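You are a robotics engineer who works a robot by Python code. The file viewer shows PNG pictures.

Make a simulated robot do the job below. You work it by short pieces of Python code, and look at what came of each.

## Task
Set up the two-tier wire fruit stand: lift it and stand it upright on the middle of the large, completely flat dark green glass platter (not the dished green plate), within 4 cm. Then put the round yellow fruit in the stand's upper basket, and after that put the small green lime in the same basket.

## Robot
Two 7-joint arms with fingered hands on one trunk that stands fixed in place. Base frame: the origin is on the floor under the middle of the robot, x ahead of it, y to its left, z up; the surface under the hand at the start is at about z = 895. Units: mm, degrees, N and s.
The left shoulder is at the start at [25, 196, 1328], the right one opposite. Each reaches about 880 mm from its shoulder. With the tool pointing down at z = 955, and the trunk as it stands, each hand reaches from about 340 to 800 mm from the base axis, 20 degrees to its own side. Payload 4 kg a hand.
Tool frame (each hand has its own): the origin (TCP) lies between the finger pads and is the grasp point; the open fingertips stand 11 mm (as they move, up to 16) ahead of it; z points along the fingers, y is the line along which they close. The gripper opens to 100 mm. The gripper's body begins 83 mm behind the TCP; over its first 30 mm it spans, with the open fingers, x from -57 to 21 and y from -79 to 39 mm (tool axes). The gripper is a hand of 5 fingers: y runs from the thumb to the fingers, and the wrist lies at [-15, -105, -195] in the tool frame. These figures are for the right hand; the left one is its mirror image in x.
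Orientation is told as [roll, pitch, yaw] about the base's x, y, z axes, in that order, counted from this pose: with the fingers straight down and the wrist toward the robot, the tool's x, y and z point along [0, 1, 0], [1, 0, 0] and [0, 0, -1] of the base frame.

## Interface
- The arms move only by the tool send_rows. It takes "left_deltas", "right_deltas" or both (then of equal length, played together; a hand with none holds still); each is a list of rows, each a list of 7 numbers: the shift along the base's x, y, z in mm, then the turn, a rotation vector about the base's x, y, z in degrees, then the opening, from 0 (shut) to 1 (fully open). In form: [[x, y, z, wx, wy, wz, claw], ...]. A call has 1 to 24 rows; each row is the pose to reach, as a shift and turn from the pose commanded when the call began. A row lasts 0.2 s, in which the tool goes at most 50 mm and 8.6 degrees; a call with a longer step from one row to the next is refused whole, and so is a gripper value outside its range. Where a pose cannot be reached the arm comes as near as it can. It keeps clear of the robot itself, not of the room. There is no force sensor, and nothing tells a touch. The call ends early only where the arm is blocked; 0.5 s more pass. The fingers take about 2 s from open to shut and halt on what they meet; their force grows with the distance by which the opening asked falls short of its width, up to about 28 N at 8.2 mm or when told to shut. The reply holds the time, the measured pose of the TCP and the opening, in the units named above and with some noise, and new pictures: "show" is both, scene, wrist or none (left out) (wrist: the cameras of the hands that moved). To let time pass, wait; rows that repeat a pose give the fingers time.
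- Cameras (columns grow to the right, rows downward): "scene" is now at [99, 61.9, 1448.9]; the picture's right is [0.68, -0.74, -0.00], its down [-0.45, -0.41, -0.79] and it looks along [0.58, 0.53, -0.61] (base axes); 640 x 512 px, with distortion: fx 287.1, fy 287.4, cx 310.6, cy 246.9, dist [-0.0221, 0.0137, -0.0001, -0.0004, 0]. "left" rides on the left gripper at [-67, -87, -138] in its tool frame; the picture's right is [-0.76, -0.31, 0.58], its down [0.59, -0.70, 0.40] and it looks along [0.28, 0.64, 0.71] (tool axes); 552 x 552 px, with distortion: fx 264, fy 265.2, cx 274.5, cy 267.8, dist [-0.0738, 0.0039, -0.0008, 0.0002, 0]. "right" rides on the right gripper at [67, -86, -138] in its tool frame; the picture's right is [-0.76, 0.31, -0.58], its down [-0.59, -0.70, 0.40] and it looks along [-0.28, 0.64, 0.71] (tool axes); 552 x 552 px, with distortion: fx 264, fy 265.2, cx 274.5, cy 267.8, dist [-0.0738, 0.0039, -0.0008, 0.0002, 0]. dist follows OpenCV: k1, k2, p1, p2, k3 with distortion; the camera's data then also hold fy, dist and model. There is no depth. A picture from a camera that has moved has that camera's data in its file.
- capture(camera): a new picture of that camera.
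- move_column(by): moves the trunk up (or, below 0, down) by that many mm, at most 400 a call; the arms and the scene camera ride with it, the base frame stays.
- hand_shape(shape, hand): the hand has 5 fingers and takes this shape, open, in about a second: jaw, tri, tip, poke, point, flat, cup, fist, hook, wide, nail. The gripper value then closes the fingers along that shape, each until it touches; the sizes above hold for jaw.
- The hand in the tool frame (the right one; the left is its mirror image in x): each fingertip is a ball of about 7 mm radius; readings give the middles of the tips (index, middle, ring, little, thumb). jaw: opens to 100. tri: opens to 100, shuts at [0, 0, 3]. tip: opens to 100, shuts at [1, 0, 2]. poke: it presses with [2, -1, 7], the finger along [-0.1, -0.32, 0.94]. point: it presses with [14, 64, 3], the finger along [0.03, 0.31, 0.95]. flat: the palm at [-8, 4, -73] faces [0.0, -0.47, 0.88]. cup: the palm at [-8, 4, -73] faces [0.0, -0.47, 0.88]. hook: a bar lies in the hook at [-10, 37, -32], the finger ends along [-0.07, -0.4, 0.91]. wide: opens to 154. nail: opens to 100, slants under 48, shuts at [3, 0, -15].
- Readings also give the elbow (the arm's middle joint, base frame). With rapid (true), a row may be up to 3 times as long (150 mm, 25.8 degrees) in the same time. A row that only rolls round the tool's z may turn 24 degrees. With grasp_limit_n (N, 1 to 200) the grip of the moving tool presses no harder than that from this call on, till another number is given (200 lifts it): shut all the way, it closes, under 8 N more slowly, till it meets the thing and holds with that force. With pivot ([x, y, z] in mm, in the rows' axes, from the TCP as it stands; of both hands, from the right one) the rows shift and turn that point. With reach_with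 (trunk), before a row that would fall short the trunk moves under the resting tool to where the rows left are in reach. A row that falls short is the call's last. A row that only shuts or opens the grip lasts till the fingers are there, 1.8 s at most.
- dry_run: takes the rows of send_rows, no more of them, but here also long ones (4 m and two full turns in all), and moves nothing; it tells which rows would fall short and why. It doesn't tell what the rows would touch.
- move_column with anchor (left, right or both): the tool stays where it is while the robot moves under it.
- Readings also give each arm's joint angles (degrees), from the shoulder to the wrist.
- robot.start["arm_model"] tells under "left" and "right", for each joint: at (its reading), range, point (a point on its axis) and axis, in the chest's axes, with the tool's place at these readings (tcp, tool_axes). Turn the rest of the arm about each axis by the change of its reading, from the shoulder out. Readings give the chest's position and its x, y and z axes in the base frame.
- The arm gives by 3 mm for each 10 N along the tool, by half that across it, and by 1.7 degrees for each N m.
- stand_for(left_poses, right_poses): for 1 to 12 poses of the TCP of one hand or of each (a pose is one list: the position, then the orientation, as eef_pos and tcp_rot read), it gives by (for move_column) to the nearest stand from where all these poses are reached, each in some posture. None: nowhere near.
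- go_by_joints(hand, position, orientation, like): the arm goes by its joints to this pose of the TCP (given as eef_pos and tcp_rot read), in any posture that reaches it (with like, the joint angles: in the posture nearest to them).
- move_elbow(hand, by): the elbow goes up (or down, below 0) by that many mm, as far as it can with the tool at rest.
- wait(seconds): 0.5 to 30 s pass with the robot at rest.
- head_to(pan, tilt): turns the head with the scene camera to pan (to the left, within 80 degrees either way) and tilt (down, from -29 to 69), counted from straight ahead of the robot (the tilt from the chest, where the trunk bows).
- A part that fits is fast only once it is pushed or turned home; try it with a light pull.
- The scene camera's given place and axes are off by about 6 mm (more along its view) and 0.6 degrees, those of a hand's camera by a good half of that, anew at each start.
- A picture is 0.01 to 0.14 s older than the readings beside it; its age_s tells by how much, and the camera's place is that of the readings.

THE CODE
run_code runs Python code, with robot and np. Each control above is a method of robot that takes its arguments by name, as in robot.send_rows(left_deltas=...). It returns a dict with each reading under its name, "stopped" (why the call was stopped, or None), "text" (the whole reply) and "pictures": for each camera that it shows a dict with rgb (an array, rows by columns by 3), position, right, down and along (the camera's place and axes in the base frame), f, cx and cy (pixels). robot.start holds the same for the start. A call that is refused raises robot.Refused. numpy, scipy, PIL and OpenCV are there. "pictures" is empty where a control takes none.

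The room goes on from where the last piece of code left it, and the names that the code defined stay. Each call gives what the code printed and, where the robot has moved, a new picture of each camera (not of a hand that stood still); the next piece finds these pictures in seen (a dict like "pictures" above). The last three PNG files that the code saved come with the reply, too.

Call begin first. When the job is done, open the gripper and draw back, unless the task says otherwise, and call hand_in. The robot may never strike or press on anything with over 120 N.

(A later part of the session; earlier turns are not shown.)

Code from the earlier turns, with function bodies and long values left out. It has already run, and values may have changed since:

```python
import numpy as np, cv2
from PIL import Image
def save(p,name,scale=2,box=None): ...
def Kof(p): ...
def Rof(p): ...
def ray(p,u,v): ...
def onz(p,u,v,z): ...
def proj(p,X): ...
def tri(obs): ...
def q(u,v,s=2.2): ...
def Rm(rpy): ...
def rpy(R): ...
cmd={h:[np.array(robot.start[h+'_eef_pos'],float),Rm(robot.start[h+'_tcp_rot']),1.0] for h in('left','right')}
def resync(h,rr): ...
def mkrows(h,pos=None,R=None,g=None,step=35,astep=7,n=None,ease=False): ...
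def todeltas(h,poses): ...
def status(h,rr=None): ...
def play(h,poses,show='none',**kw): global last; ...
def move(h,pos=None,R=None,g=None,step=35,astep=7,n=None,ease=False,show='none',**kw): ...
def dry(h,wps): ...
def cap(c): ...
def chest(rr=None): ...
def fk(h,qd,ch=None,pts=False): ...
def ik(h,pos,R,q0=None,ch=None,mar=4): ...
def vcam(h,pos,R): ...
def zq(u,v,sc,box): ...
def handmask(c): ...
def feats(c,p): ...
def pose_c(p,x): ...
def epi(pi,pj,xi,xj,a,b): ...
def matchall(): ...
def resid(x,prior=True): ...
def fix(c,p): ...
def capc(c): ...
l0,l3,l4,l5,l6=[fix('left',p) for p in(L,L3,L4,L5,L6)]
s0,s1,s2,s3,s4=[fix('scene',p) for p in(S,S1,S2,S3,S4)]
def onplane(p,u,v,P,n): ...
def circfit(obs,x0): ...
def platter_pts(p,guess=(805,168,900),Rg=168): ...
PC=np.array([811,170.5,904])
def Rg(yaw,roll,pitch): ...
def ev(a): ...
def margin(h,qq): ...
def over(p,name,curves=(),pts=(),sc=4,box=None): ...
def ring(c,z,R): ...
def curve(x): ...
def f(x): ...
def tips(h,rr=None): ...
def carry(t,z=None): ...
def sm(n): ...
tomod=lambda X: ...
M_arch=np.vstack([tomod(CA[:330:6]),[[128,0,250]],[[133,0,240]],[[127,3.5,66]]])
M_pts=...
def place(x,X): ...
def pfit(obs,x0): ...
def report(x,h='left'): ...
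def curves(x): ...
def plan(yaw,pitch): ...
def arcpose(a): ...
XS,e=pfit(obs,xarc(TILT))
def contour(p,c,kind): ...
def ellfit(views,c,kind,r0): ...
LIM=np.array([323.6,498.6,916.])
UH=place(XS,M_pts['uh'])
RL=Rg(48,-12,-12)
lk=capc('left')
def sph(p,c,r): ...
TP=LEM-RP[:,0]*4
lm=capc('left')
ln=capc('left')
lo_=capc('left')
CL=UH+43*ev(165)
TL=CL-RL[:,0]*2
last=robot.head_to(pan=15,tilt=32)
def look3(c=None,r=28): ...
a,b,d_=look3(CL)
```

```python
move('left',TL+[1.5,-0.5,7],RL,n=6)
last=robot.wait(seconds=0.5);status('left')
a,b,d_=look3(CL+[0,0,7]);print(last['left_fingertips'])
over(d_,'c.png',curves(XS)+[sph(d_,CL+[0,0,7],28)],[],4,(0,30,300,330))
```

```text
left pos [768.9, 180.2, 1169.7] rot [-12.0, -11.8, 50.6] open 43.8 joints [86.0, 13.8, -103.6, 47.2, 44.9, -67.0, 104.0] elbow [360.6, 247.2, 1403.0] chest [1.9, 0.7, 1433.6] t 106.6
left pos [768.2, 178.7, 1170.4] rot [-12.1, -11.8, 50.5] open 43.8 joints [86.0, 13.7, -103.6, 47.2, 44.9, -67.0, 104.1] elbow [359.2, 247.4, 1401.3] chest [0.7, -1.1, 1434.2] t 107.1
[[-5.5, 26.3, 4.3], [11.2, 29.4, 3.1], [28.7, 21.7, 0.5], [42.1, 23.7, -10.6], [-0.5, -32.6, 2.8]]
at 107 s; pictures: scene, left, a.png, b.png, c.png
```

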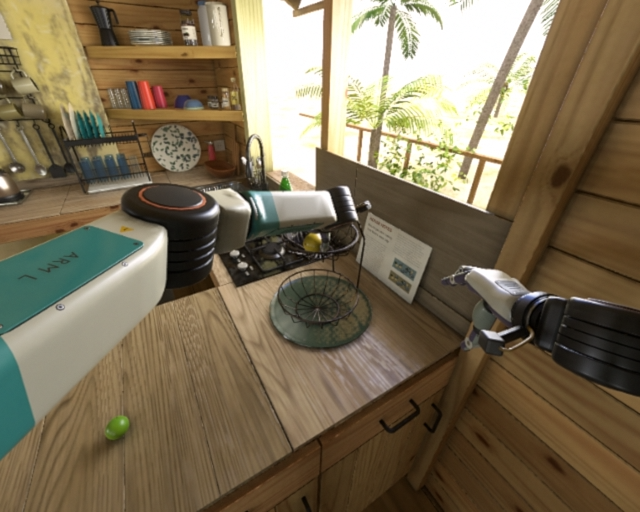

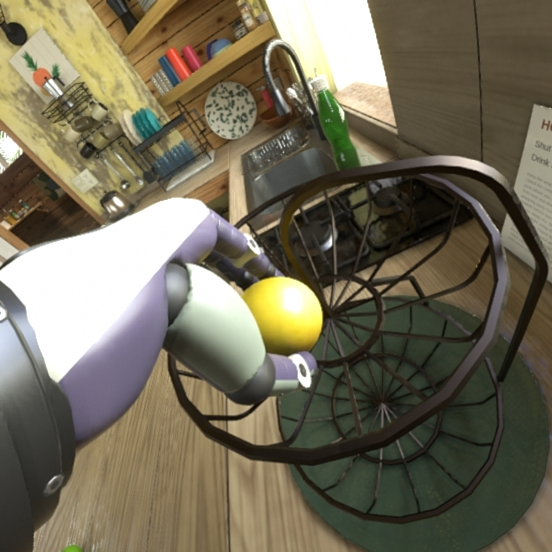

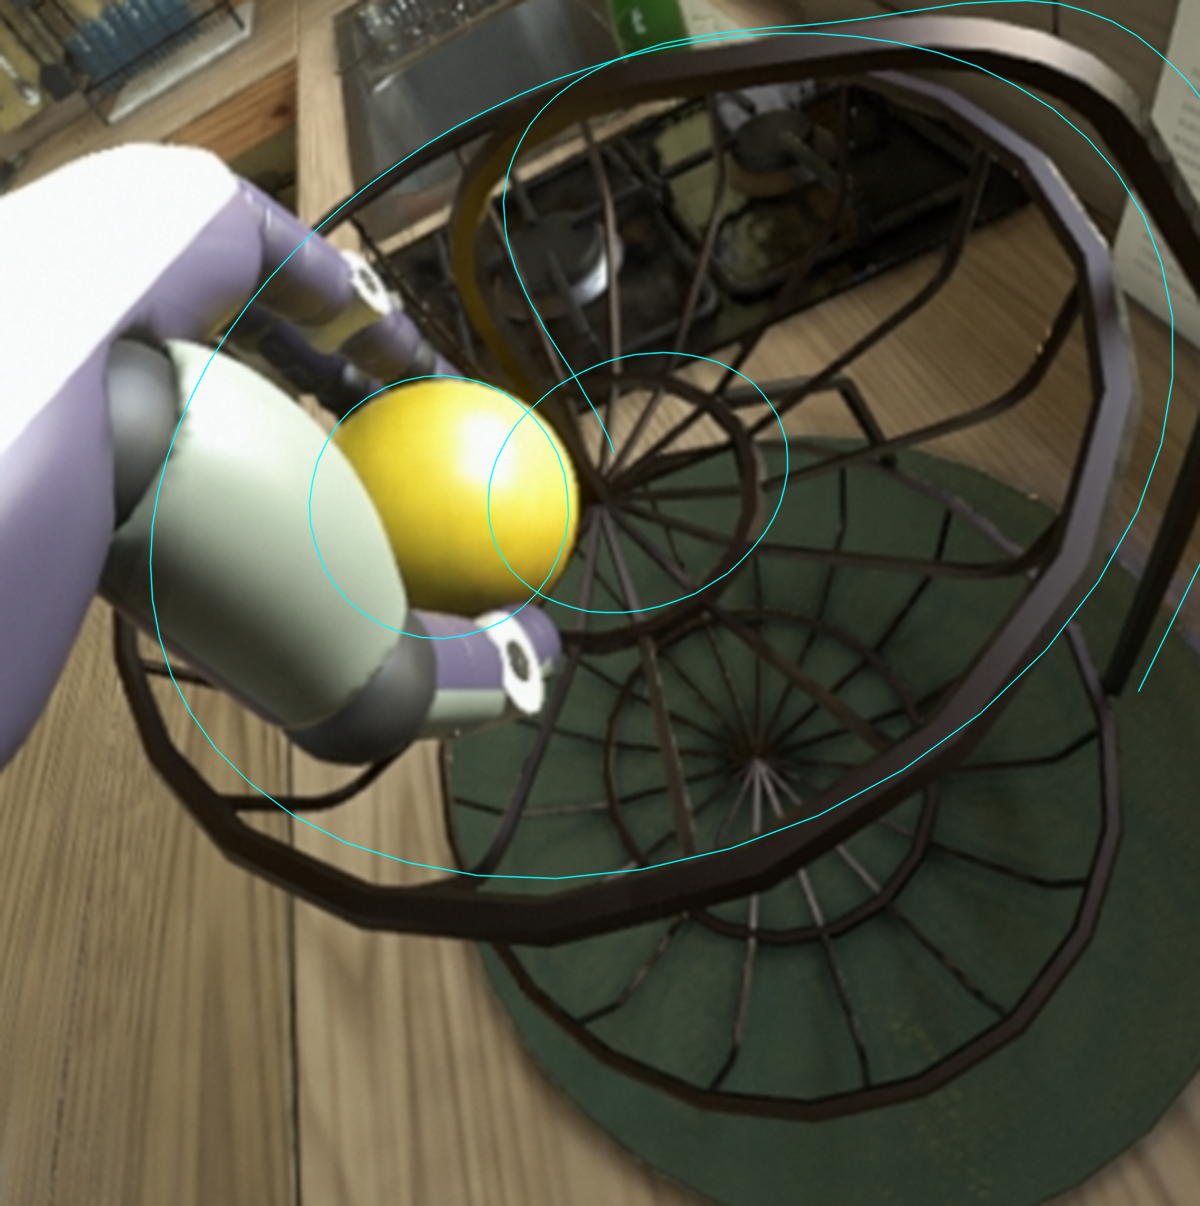

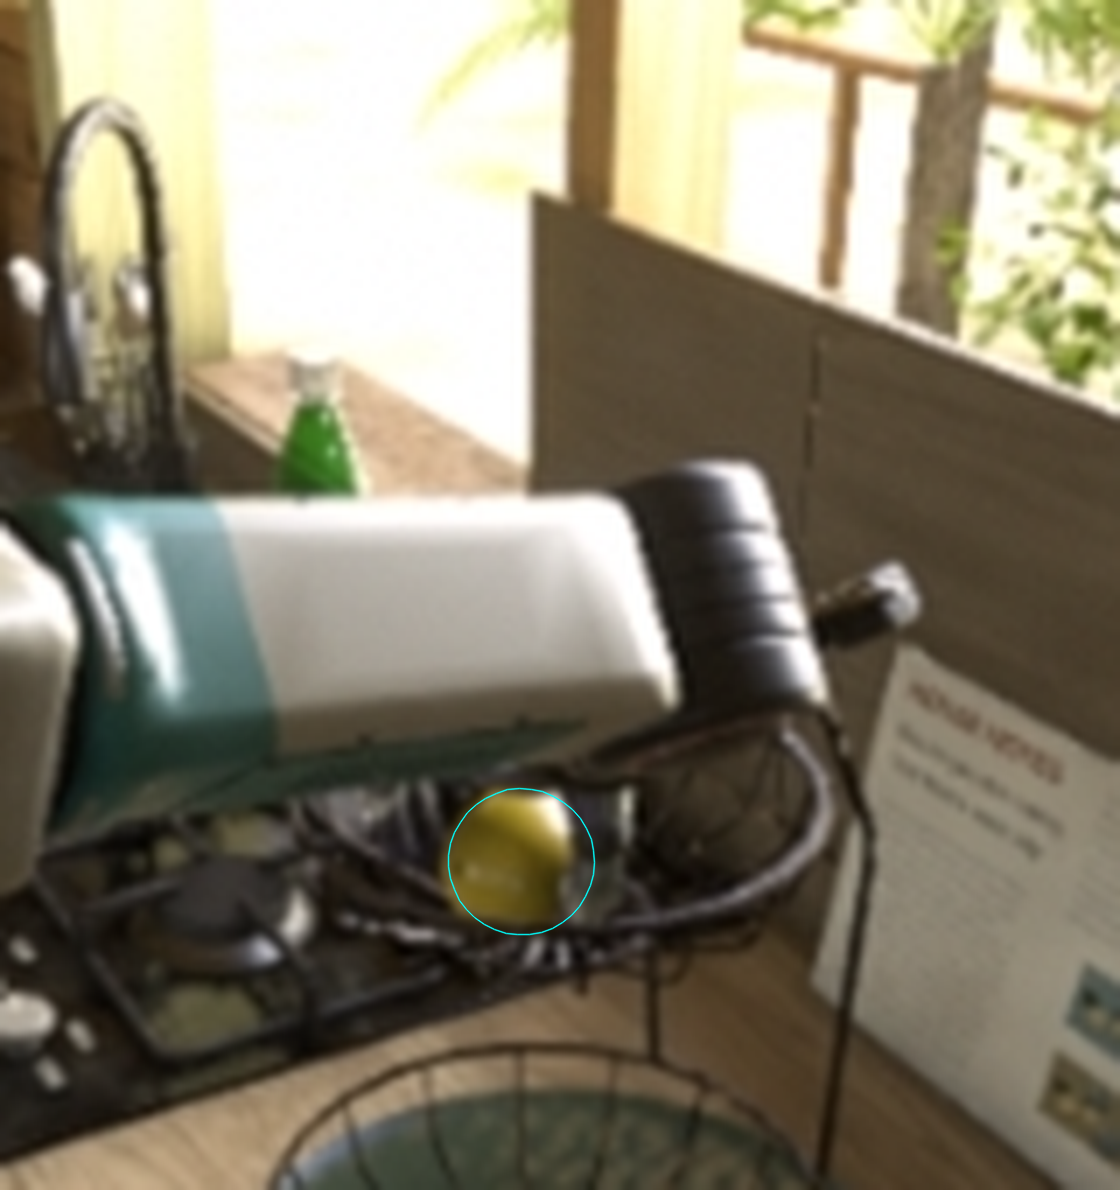

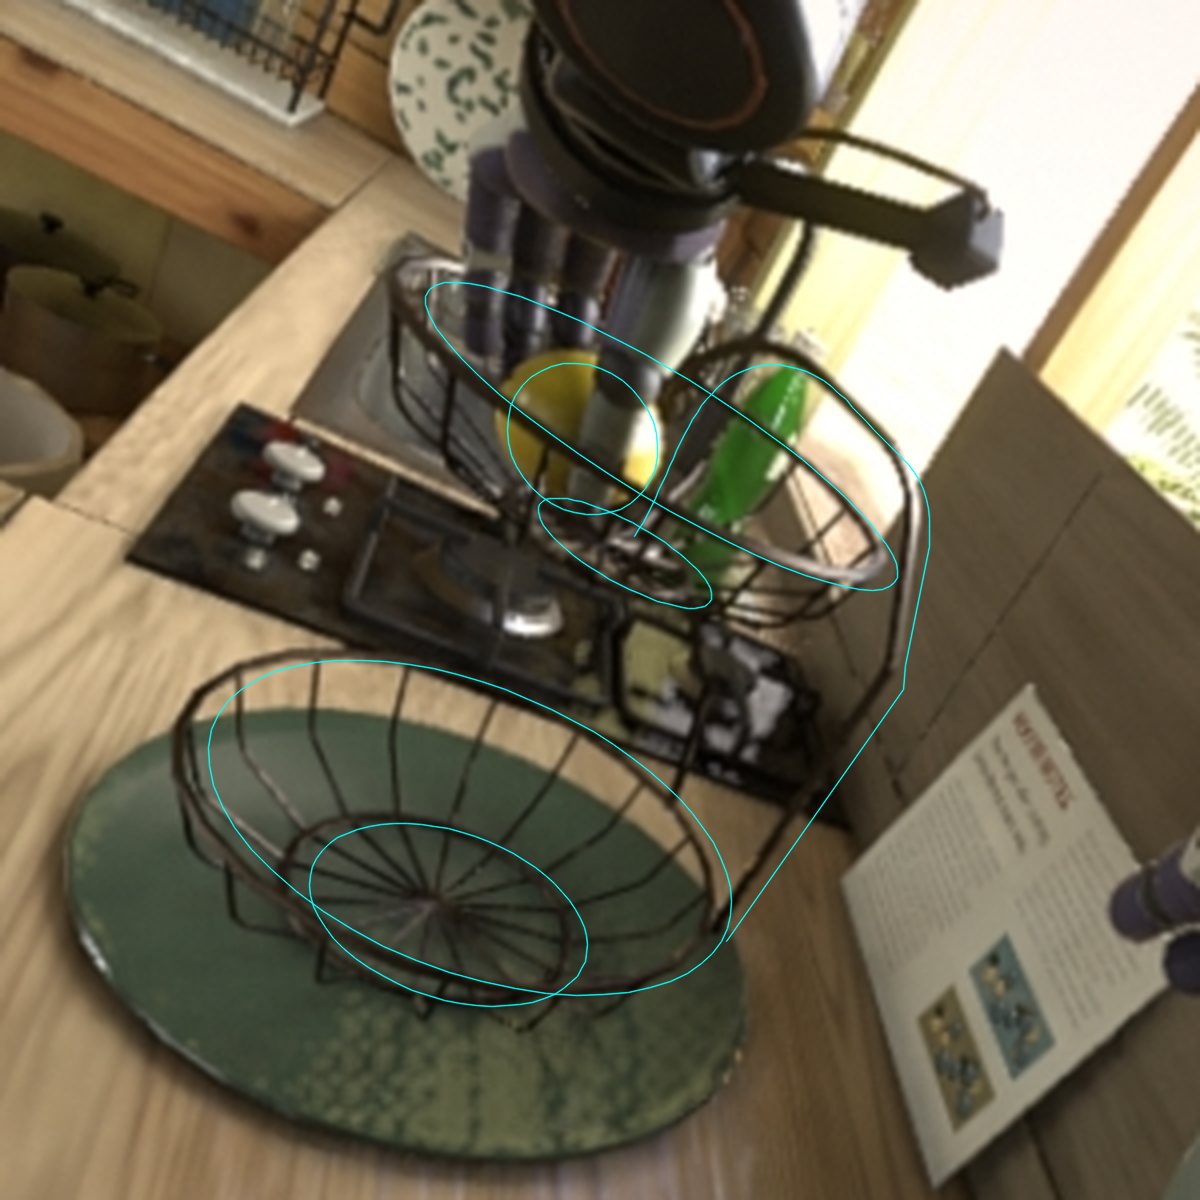

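```python
obs=[(a,3,(130,150),{'lh':(757,760),'uh':(600,500),'rb':(1112,692),'base':[(610,770),(790,936),(933,790),(780,617)],'low':[(1112,820),(810,1108),(590,1040),(447,780)],'up':[(125,640),(240,840),(540,925),(770,865),(1080,555),(1120,390),(1030,165),(440,145)],'upr':[(760,480),(610,640),(650,378)],'arch':[(465,240),(510,140),(620,75),(950,35)]}),
(d_,4,(0,30),{'lh':(432,903),'rb':(712,932),'base':[(283,875),(400,815),(565,945)],'low':[(178,750),(330,652),(540,985),(706,890)],'up':[(395,285),(885,565),(640,500)],'arch':[(755,345),(895,670)]})]
XS2,e=pfit(obs,XS);print(e);report(XS2);print('off centre',XS2[:2]-PC[:2])
UH=place(XS2,M_pts['uh']);print(UH, np.array(last['left_eef_pos'])-UH, tips('left')-UH)
```

```text
1.2650738136492607
base [799.  175.9 904.2] tilt 0.2 lean az -108.0 arch az -66.2 lowest [776.5 110.4 903.9] TCP in stand [-15.8 -26.3 266.2]
off centre [-12.    5.4]
[ 798.7  175.1 1125.2] [-30.5   3.6  45.2] [[ -8.9  20.   47.6]
 [-19.5  33.3  46. ]
 [-37.7  38.8  43.3]
 [-49.4  48.9  51.6]
 [-49.6 -21.2  36. ]]
at 107 s; pictures: none, as the robot has not moved
```

```python
p=cmd['left'][0].copy()
move('left',p+[-1,0.3,-3.5],n=3)
for g in(0.45,0.53,0.60,0.66): move('left',g=g,n=2)
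last=robot.wait(seconds=0.8);print(last['left_fingertips'])
XS=XS2
a,b,d_=look3()
over(d_,'c.png',curves(XS),[],4,(0,30,300,330))
```

```text
left pos [769.1, 180.0, 1165.9] rot [-12.1, -11.8, 50.6] open 42.7 joints [85.6, 13.8, -103.6, 47.1, 44.6, -66.8, 104.3] elbow [358.8, 249.5, 1399.7] chest [2.7, 0.3, 1434.6] t 108.2
left pos [769.0, 179.9, 1166.1] rot [-12.1, -11.8, 50.6] open 48.1 joints [85.6, 13.8, -103.6, 47.1, 44.6, -66.8, 104.3] elbow [358.8, 249.5, 1399.7] chest [2.4, 0.2, 1434.6] t 109.3
left pos [767.8, 178.9, 1167.4] rot [-12.0, -11.8, 50.6] open 53.0 joints [85.6, 13.4, -103.4, 46.8, 44.6, -66.9, 104.1] elbow [361.7, 247.1, 1398.5] chest [2.4, 0.2, 1434.4] t 111.0
left pos [766.7, 179.8, 1165.7] rot [-12.0, -11.7, 50.7] open 58.6 joints [85.6, 13.9, -103.4, 47.4, 44.5, -67.1, 104.4] elbow [359.2, 252.4, 1403.1] chest [2.7, 0.5, 1434.4] t 112.3
left pos [768.2, 180.6, 1167.3] rot [-12.0, -11.7, 50.7] open 67.9 joints [85.6, 13.9, -103.3, 47.1, 44.5, -67.0, 104.2] elbow [358.8, 249.4, 1402.2] chest [2.4, 0.6, 1434.4] t 113.6
[[-5.9, 40.2, 4.3], [11.2, 41.1, 4.8], [27.6, 40.2, 0.2], [43.1, 40.5, -14.9], [-0.5, -40.4, 2.0]]
at 114 s; pictures: scene, left, a.png, b.png, c.png
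```

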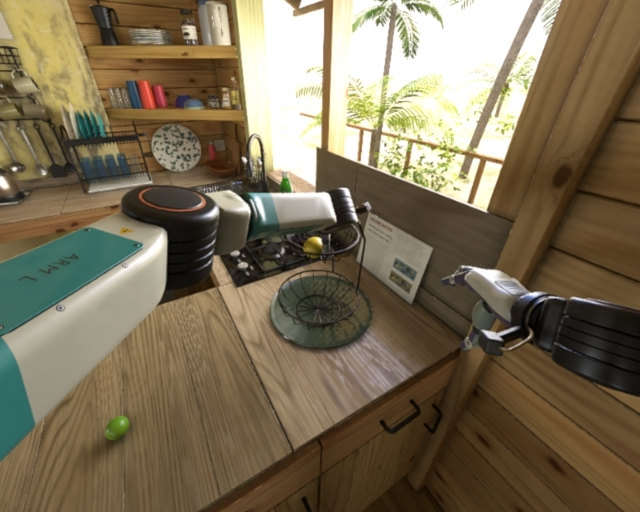

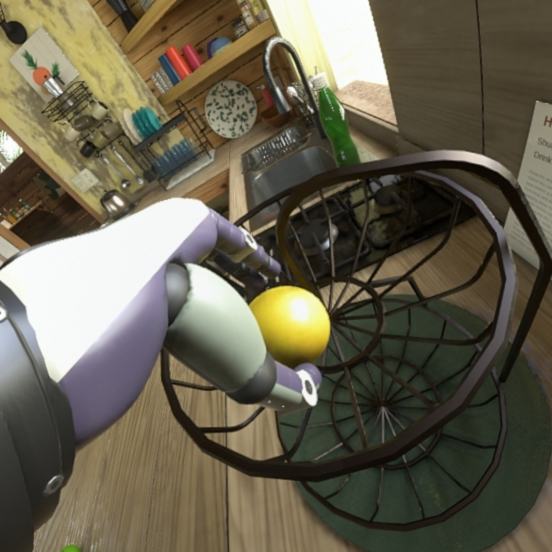

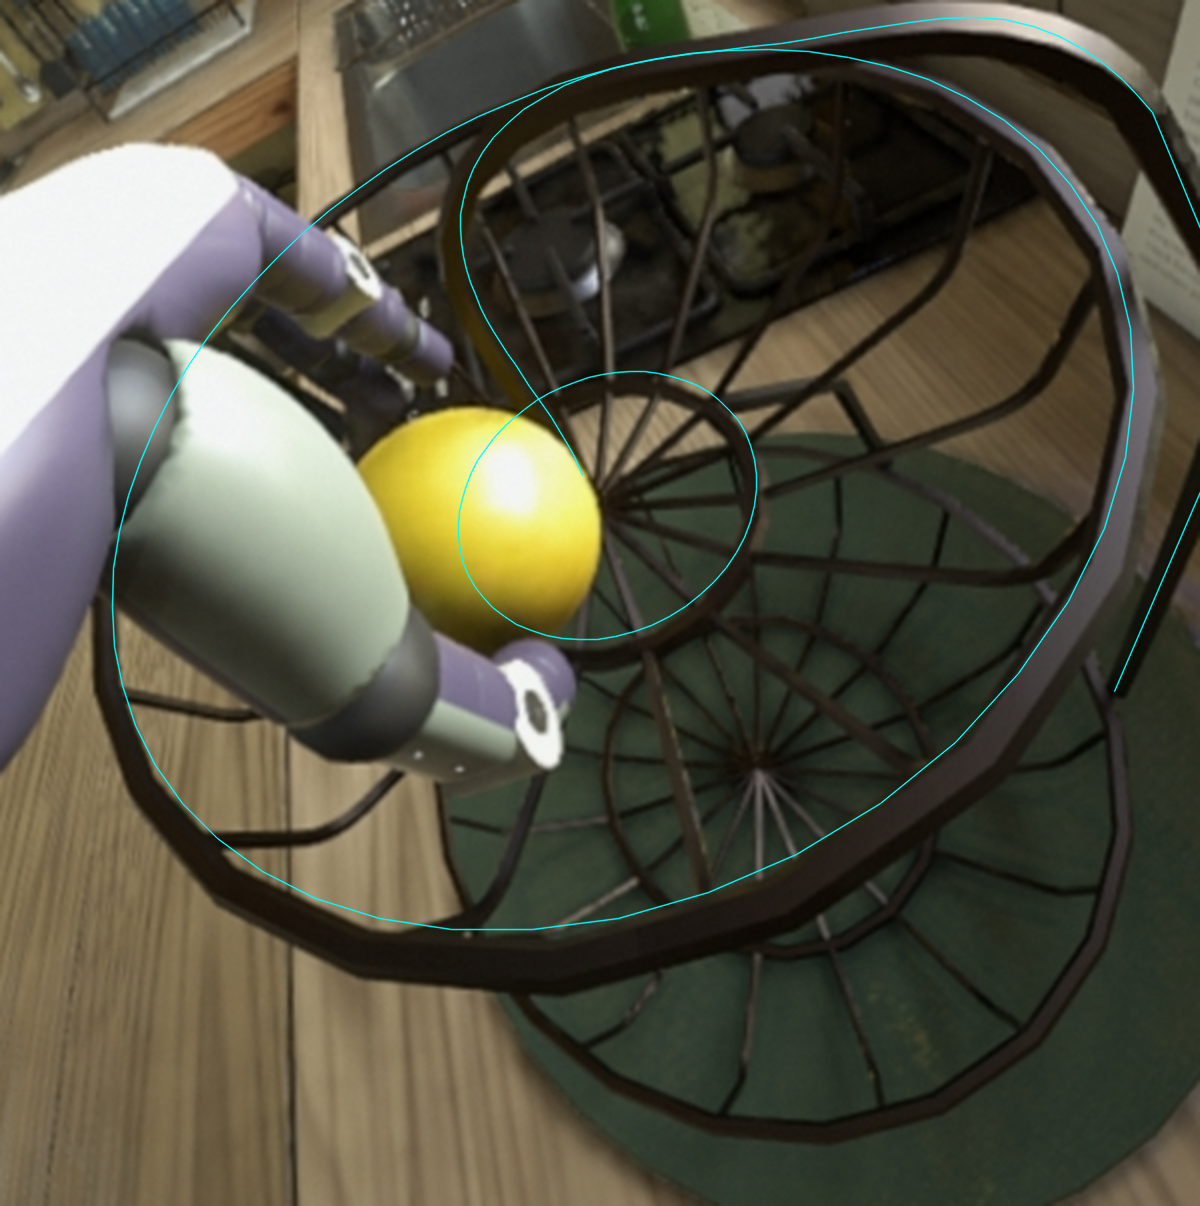

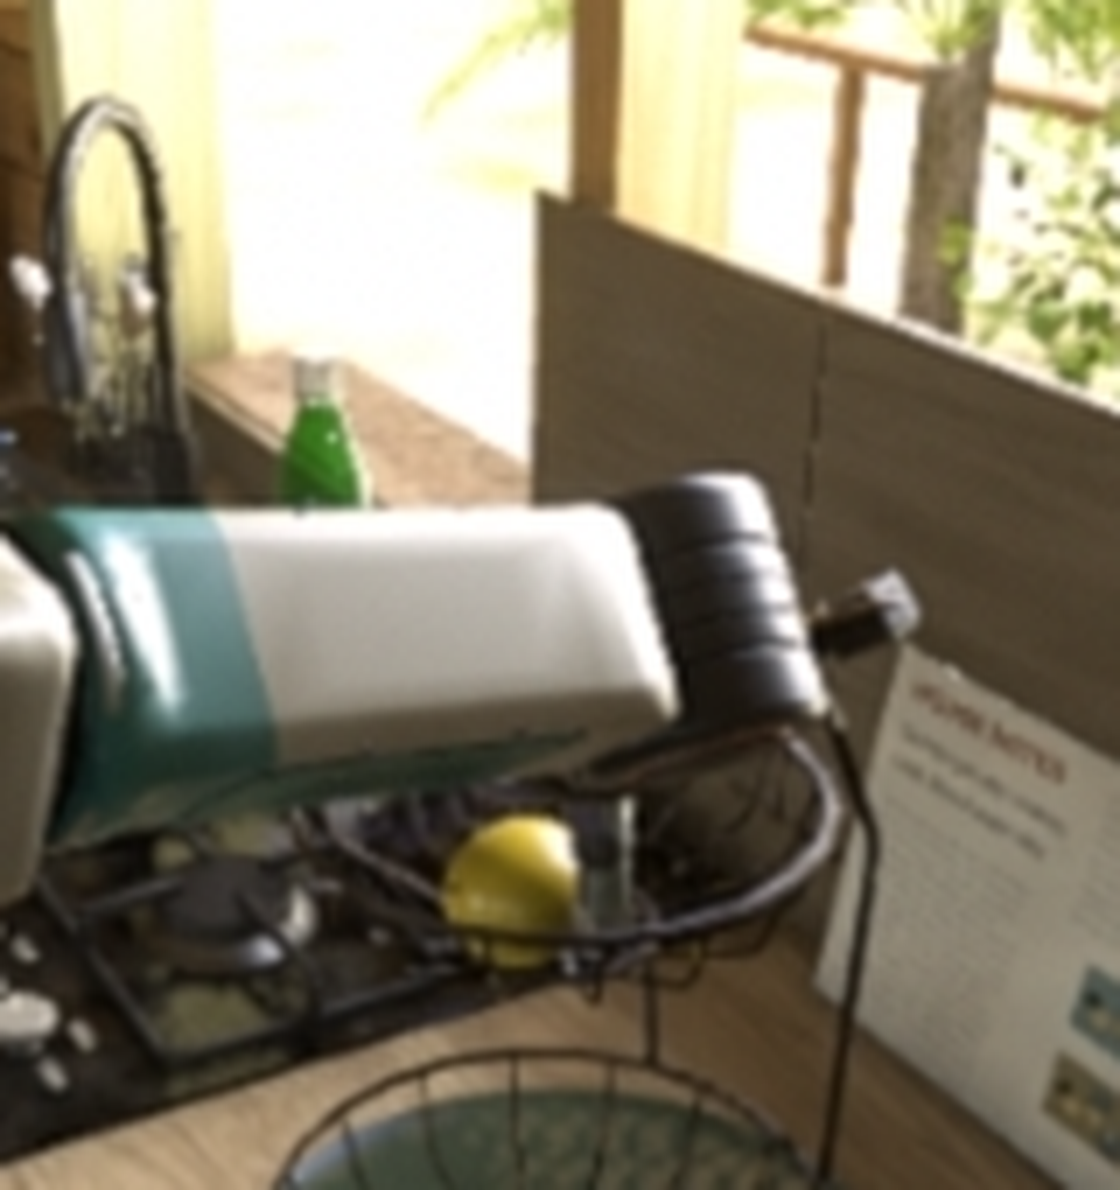

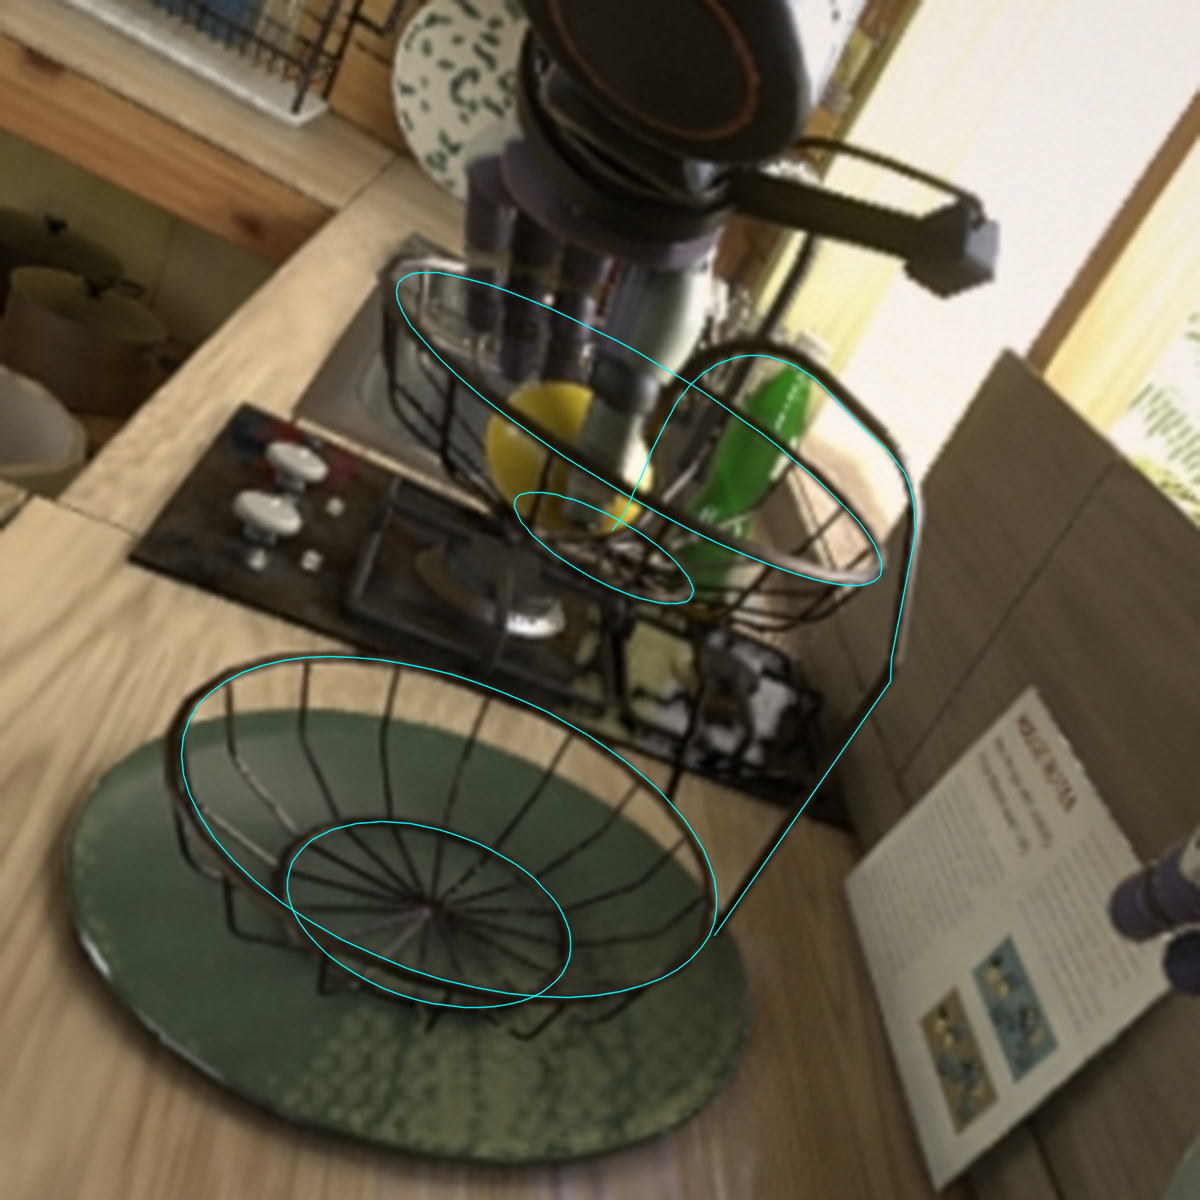

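```python
p=cmd['left'][0].copy()
move('left',p+[-2,0,30],n=6)
move('left',p+[-15,3,110],step=20)
move('left',(620,260,1310),(0,-15,15),g=0.75,ease=True)
lp=capc('left');rp=capc('right');sp=capc('scene')
over(rp,'c.png',[],[PC],4,(0,30,300,330));over(lp,'a.png',[],[],4,(252,120,552,420));over(sp,'b.png',[],[],6,(250,180,400,360))
```

```text
left pos [765.6, 180.7, 1196.7] rot [-12.0, -11.8, 50.6] open 65.2 joints [89.2, 15.3, -104.3, 50.8, 47.0, -69.3, 103.8] elbow [358.9, 257.7, 1421.3] chest [0.4, -0.8, 1432.7] t 116.0
left pos [753.5, 183.6, 1276.8] rot [-12.0, -11.8, 50.6] open 65.2 joints [94.6, 19.3, -100.2, 58.5, 48.0, -76.3, 100.7] elbow [352.4, 282.6, 1466.1] chest [1.4, -0.1, 1442.5] t 117.6
left pos [620.0, 259.8, 1309.4] rot [0.3, -15.3, 14.9] open 75.1 joints [104.5, 54.2, -103.9, 105.2, 46.8, -67.5, 77.2] elbow [238.7, 456.4, 1493.1] chest [1.1, -0.2, 1442.8] t 119.7
at 120 s; pictures: scene, left, c.png, a.png, b.png
```

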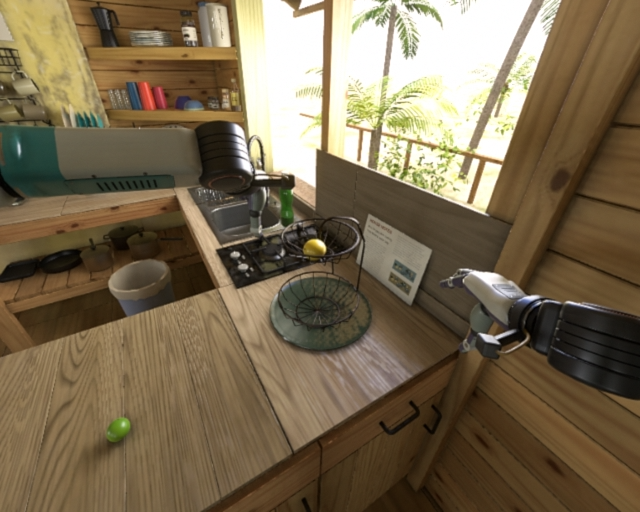

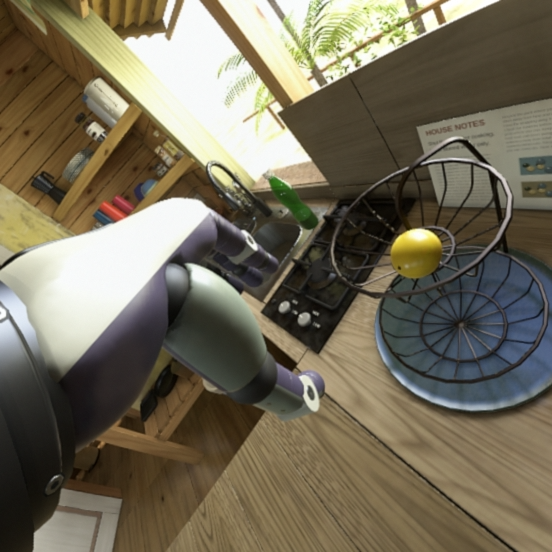

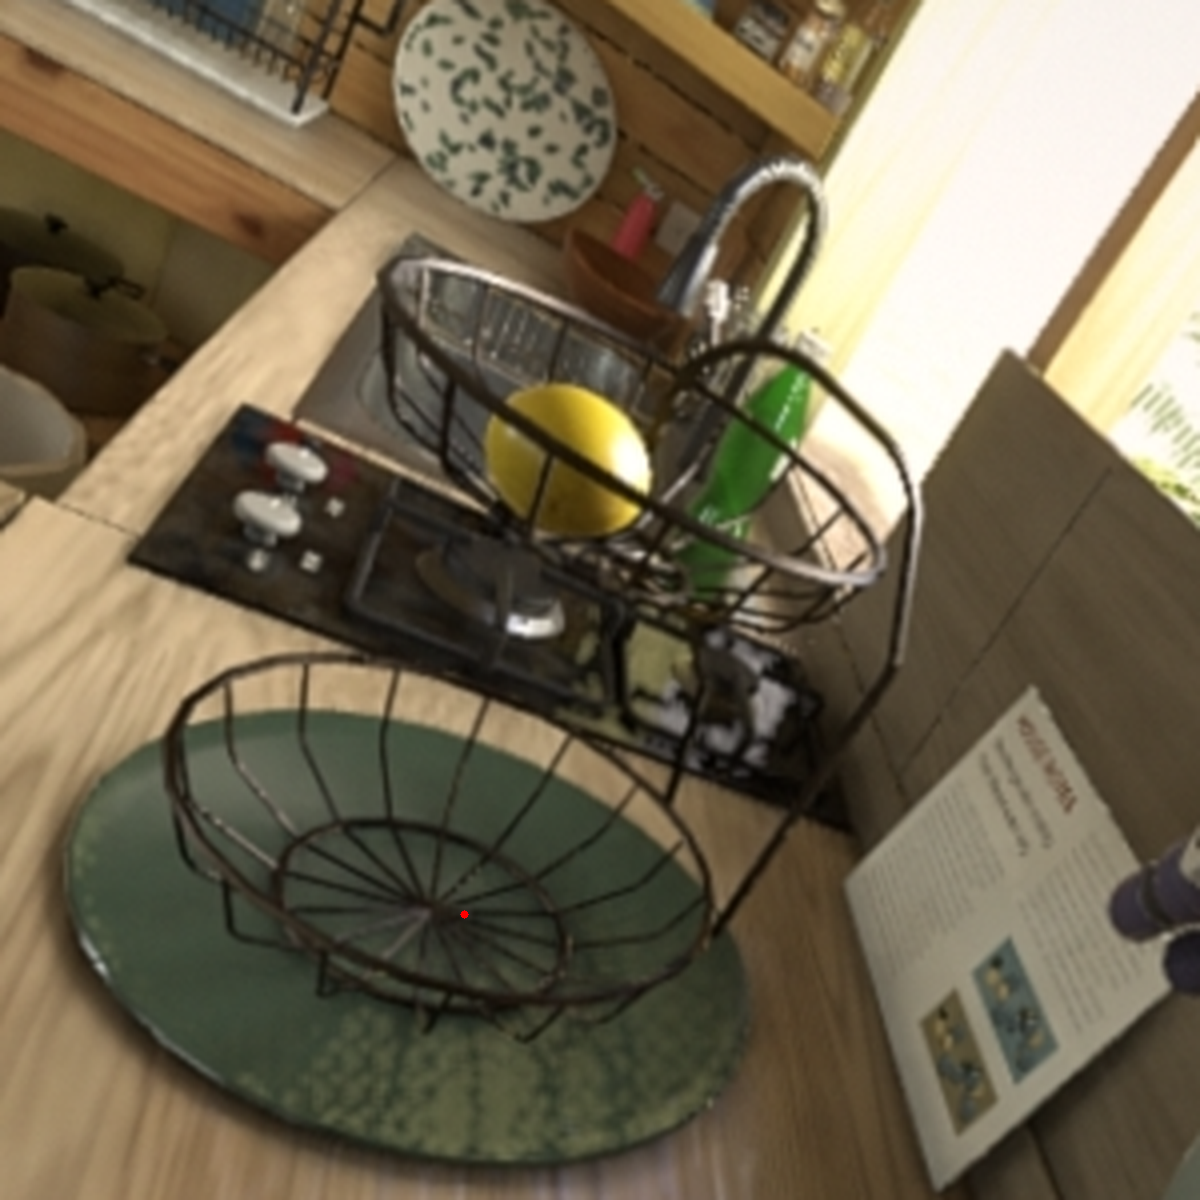

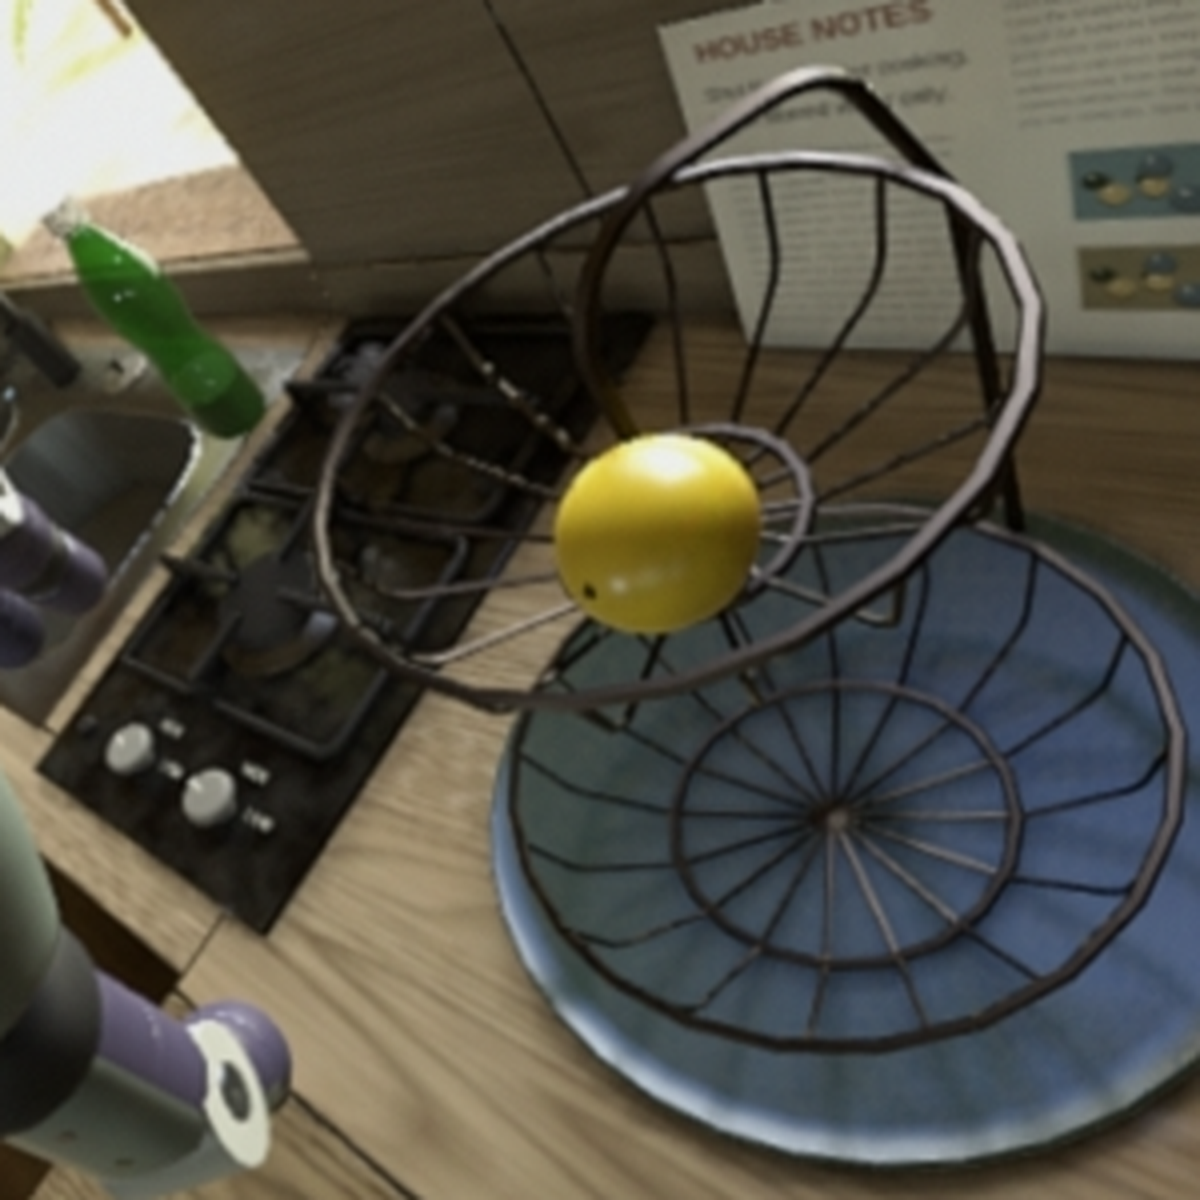

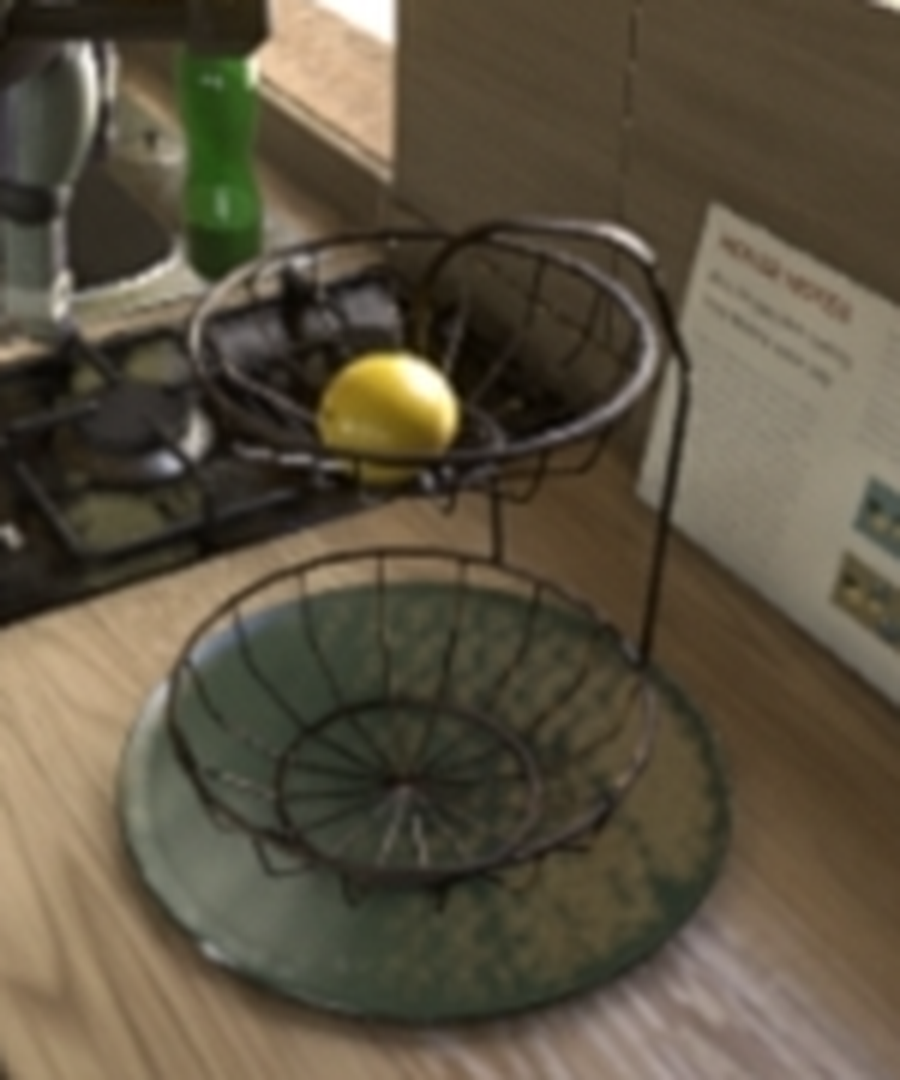

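```python
obs=[(lp,4,(252,120),{'lh':(835,818),'rb':(1018,528),'base':[(677,830),(850,967),(1018,815),(845,686)],'low':[(514,780),(850,1048),(1180,750),(690,1017),(1060,980)],'up':[(322,530),(500,700),(1035,320),(820,160),(860,590),(440,305)],'upr':[(808,490),(720,430)],'arch':[(585,320),(610,235),(820,74)]}),
(sp,6,(250,180),{'lh':(403,783),'rb':(643,665),'base':[(280,785),(400,703),(535,785)],'low':[(173,705),(400,552),(420,875)],'up':[(197,340),(653,345),(420,461),(410,236)],'arch':[(430,280),(530,226),(684,370)]}),
(rp,4,(0,30),{'lh':(428,910),'rb':(714,940),'base':[(278,880),(390,822),(568,950)],'low':[(172,750),(330,657),(550,1000),(708,900)],'up':[(385,285),(882,565),(640,497),(570,315)],'arch':[(755,345),(680,390),(897,665)]})]
XS,e=pfit(obs,XS);print(e);report(XS);print('off centre',XS[:2]-PC[:2],np.linalg.norm(XS[:2]-PC[:2]))
UH=place(XS,M_pts['uh']);print(UH)
lem,e=tri([(lp,*zq(657,533,4,(252,120))),(sp,*zq(388,419,6,(250,180))),(rp,*zq(568,460,4,(0,30)))]);print(lem,e,lem-UH)
obs=[(p,1,(0,0),platter_pts(p,PC)) for p in(sp,rp)];print([len(o[3]) for o in obs]);print(circfit(obs,[805,168,900,168]))
# spoke knees (upper basket)
for a_ in [[(lp,*zq(895,625,4,(252,120)))]]: pass
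for nm,p,uv in [('k1',lp,zq(775,262,4,(252,120))),('k2',lp,zq(880,275,4,(252,120))),('k3',lp,zq(425,660,4,(252,120))),('k4',lp,zq(895,625,4,(252,120)))]:
    print(nm,[(z,round(float(np.linalg.norm((onz(p,*uv,UH[2]+z)-UH)[:2])))) for z in(15,20,25,30,35)])
```

```text
0.744539097734946
base [792.9 174.4 907.3] tilt 0.2 lean az -38.0 arch az -64.8 lowest [845.6 129.6 907. ] TCP in stand [-152.2 -120.7  401.5]
off centre [-18.1   3.9] 18.520577316845024
[ 793.5  174.  1128.3]
[ 759.8  179.9 1160.6] [1.1, 0.6, 0.5] [-33.7   5.9  32.4]
[43, 43]
(array([803.7, 166.9, 910.4, 165.4]), np.float64(1.0269516762092161))
k1 [(15, 103), (20, 98), (25, 92), (30, 87), (35, 82)]
k2 [(15, 100), (20, 96), (25, 92), (30, 89), (35, 86)]
k3 [(15, 94), (20, 93), (25, 93), (30, 93), (35, 94)]
k4 [(15, 88), (20, 91), (25, 94), (30, 97), (35, 100)]
at 120 s; pictures: none, as the robot has not moved
```

```python
from scipy.optimize import minimize
def handpts(op):
    yo=op/2+7
    ch=[[(-6,yo,5,8),(-8,yo+5,-14,8),(-11,45,-38,11),(-13,30,-85,13)],[(11,yo,5,8),(10,yo+5,-14,8),(10,45,-40,10),(8,30,-87,13)],
        [(27,yo,1,8),(28,yo+4,-17,8),(29,43,-42,10),(29,26,-87,13)],[(43,yo,-12,8),(44,yo+2,-28,8),(46,40,-48,10),(47,20,-88,12)],
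        [(0,-yo,4,9),(0,-yo-12,-15,11),(0,-48,-48,13),(0,-45,-95,22),(0,0,-100,22)]]
    out=[]
    for c in ch:
        c=np.array(c,float)
        for i in range(len(c)-1):
            for t in(0,.33,.66): out.append(c[i]+(c[i+1]-c[i])*t)
        out.append(c[-1])
    return np.array(out)
HP=np.vstack([handpts(36),handpts(54)])
AW=place(XS,M_arch)
def clear(X,rad,lemon=True):
    r=np.linalg.norm((X-UH)[:,:2],axis=1);z=X[:,2]-UH[2]
    prof=np.array([[0,0],[40,0],[104,58]]);P=np.c_[r,z];ds=[]
    for a,b in zip(prof[:-1],prof[1:]):
        t=np.clip((P-a)@(b-a)/((b-a)@(b-a)),0,1);ds.append(np.linalg.norm(P-a-t[:,None]*(b-a),axis=1))
    dc=np.min(ds,0)*np.where((z<np.interp(r,prof[:,0],prof[:,1]))&(r<104),-1,1)-2-rad
    da=np.linalg.norm(X[:,None]-AW[None],axis=2).min(1)-3.5-rad
    dl=np.linalg.norm(X-lem,axis=1)-30-rad
    return dc.min(),da.min(),dl.min()
def evalp(x,shz=1330):
    ph,r,z,ps,ro,pi=x;c=UH+r*ev(ph)+[0,0,z];R=Rg(ps,ro,pi);T=c-R[:,0]*2
    ch=clear(T+HP[:,:3]@R.T,HP[:,3]);cl=clear(c[None],22.5)
    reach=np.linalg.norm(T+R@[15,-105,-195]-[24,196,shz])
    return T,R,ch,cl,reach
def cost(x):
    T,R,ch,cl,reach=evalp(x)
    return x[2]+0.2*x[1]+sum(max(0,7-c)**2 for c in ch)+sum(max(0,3-c)**2 for c in cl)+max(0,reach-642)**2
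for x0 in([80,35,40,-15,0,-25],[60,35,40,-20,5,-25],[100,45,45,5,0,-15],[-120,35,45,20,0,-15],[60,35,45,20,0,-25],[30,35,45,30,-20,-25]):
    s=minimize(cost,x0,method='Nelder-Mead',options=dict(maxfev=2500,initial_simplex=np.vstack([x0,x0+np.eye(6)*8])))
    T,R,ch,cl,reach=evalp(s.x);print(s.x,round(s.fun,1),np.array(ch),np.array(cl),reach.round())
```

```text
[ 68.9  41.3  45.6 -19.8  17.3 -10.2] 54.2 [6.6 7.  6.6] [ 8.4 14.2  7.5] 642.0
[ 44.3  40.5  43.1 -26.8  12.5 -22. ] 51.7 [6.5 6.9 6.6] [ 7.1 13.7 14.9] 642.0
[74.1 50.9 49.4 -5.3 28.9 -9.6] 59.8 [6.6 7.  6.8] [ 4.8 23.6 13.9] 642.0
[-61.5  28.3  32.   33.7 -32.5   2.6] 38.2 [ 6.4 12.3  7. ] [7.  2.6 3.9] 638.0
[ 52.2  42.   43.2 -23.   16.7 -15.6] 52.1 [6.5 6.9 6.6] [ 6.2 15.1 13.8] 642.0
[ -3.5  29.1  31.5  47.3 -24.2 -21.7] 37.6 [6.5 8.  9.5] [ 6.2  2.9 10.8] 642.0
at 120 s; pictures: none, as the robot has not moved
```

```python
def cost(x):
    T,R,ch,cl,reach=evalp(x)
    return x[2]+0.2*x[1]+sum(max(0,11-c)**2 for c in ch)+sum(max(0,3-c)**2 for c in cl)+max(0,reach-643)**2
for x0 in([45,42,46,-27,12,-22],[55,42,46,-22,12,-20]):
    s=minimize(cost,x0,method='Nelder-Mead',options=dict(maxfev=2500,initial_simplex=np.vstack([x0,x0+np.eye(6)*5])))
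    T,R,ch,cl,reach=evalp(s.x);print(s.x,round(s.fun,1),np.array(ch),np.array(cl),reach.round())
    for dz in(10,20,40,60,90):
        Tz=T+[0,0,dz];print('   ',dz,np.array(clear(Tz+HP[:,:3]@R.T,HP[:,3])),np.array(clear((Tz+R[:,0]*2)[None],22.5)))
move('left',(500,350,1250),Rg(35,0,-8),g=0.75)
r=robot.move_column(by=-105);last=r;print(r['stopped'],r['chest position']);resync('left',r);resync('right',r);status('left');status('right')
RP=Rg(65,0,0);TP=LIM-RP[:,0]*2.5
d=dry('left',[(TP+[0,0,90],RP),(TP,RP),(TP+[0,0,150],RP),((520,380,1250),Rg(25,0,-10)),((700,270,1290),Rg(-10,8,-20)),(T+[0,0,110],R),(T,R)])
```

```text
[ 51.   41.4  50.5 -26.4  13.8 -18.7] 59.1 [10.6 10.9 10.6] [11.9 14.4 15.3] 643.0
    10 [18.  16.6 14. ] [19.3 14.4 18.6]
    20 [25.4 21.5 18.3] [26.8 14.6 23.1]
    40 [40.2 29.8 29.3] [41.6 16.7 34.9]
    60 [55.  35.  43.5] [56.4 22.  49.3]
    90 [77.3 48.  68.3] [79.  36.9 73.8]
[ 51.   41.4  50.5 -26.4  13.8 -18.7] 59.1 [10.6 10.9 10.6] [11.9 14.4 15.3] 643.0
    10 [18.  16.6 13.9] [19.3 14.4 18.6]
    20 [25.4 21.5 18.3] [26.8 14.6 23.1]
    40 [40.2 29.8 29.3] [41.6 16.7 34.9]
    60 [55.  35.  43.5] [56.4 22.  49.3]
    90 [77.3 48.  68.3] [79.  36.9 73.8]
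left pos [498.6, 350.4, 1251.6] rot [0.0, -7.8, 34.8] open 75.1 joints [100.7, 71.0, -105.2, 122.0, 44.9, -82.4, 91.0] elbow [161.4, 510.5, 1461.4] chest [0.6, -0.2, 1445.7] t 121.2
None [3.8, 0.3, 1337.7]
left pos [499.5, 349.7, 1145.7] rot [-0.1, -7.8, 34.8] open 75.1 joints [61.5, 69.4, -58.2, 122.8, 39.0, -92.6, 80.2] elbow [156.8, 507.1, 1280.7] chest [3.8, 0.3, 1337.7] t 123.0
right pos [540.8, -130.3, 1106.8] rot [5.1, -25.1, 15.0] open 100.1 joints [57.2, 58.1, -68.9, 123.5, -158.7, 50.6, -114.9] elbow [200.3, -472.0, 1233.5] chest [3.8, 0.3, 1337.7] t 123.0
every row is in reach
left fingertips at the last pose, as now bent (base frame): [[854.0, 178.0, 1188.0], [861.0, 193.0, 1191.0], [868.0, 207.0, 1198.0], [868.0, 220.0, 1217.0], [783.0, 228.0, 1161.0]]
at 123 s; pictures: scene, right, left
```

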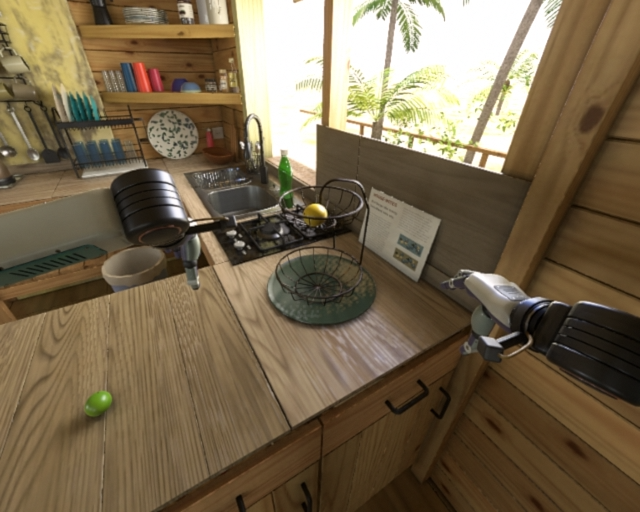

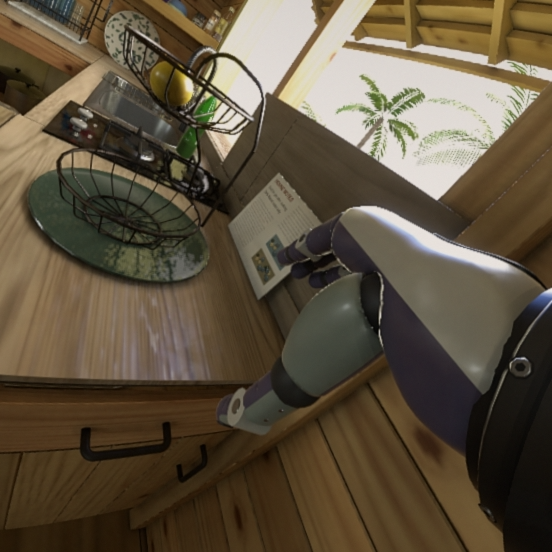

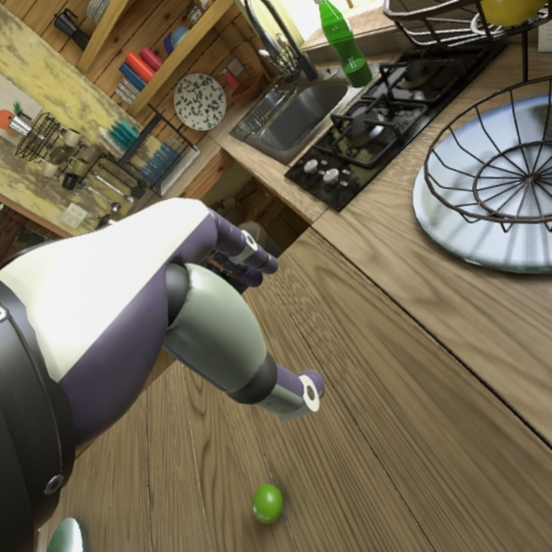

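```python
TLm,RLm=T.copy(),R.copy()
move('left',TP+[0,0,80],RP,ease=True)
lq=capc('left')
x,e=ellfit([s0,s3,l0,l4,l6,lk,lm,lo_,lq],LIM,'g',20);print(x,e)
over(lq,'a.png',[sph(lq,LIM,22)],[LIM],4,(220,220,500,500))
```

```text
left pos [326.3, 498.4, 995.6] rot [0.3, -0.3, 64.9] open 75.1 joints [38.3, 96.2, -70.0, 126.0, 35.3, -73.2, 115.3] elbow [28.5, 541.8, 1351.1] chest [4.3, 0.3, 1337.6] t 125.9
[323.5 498.4 914.5  21.6  23.1  -0.8] 0.8181624557792876
at 126 s; pictures: scene, left, a.png
```

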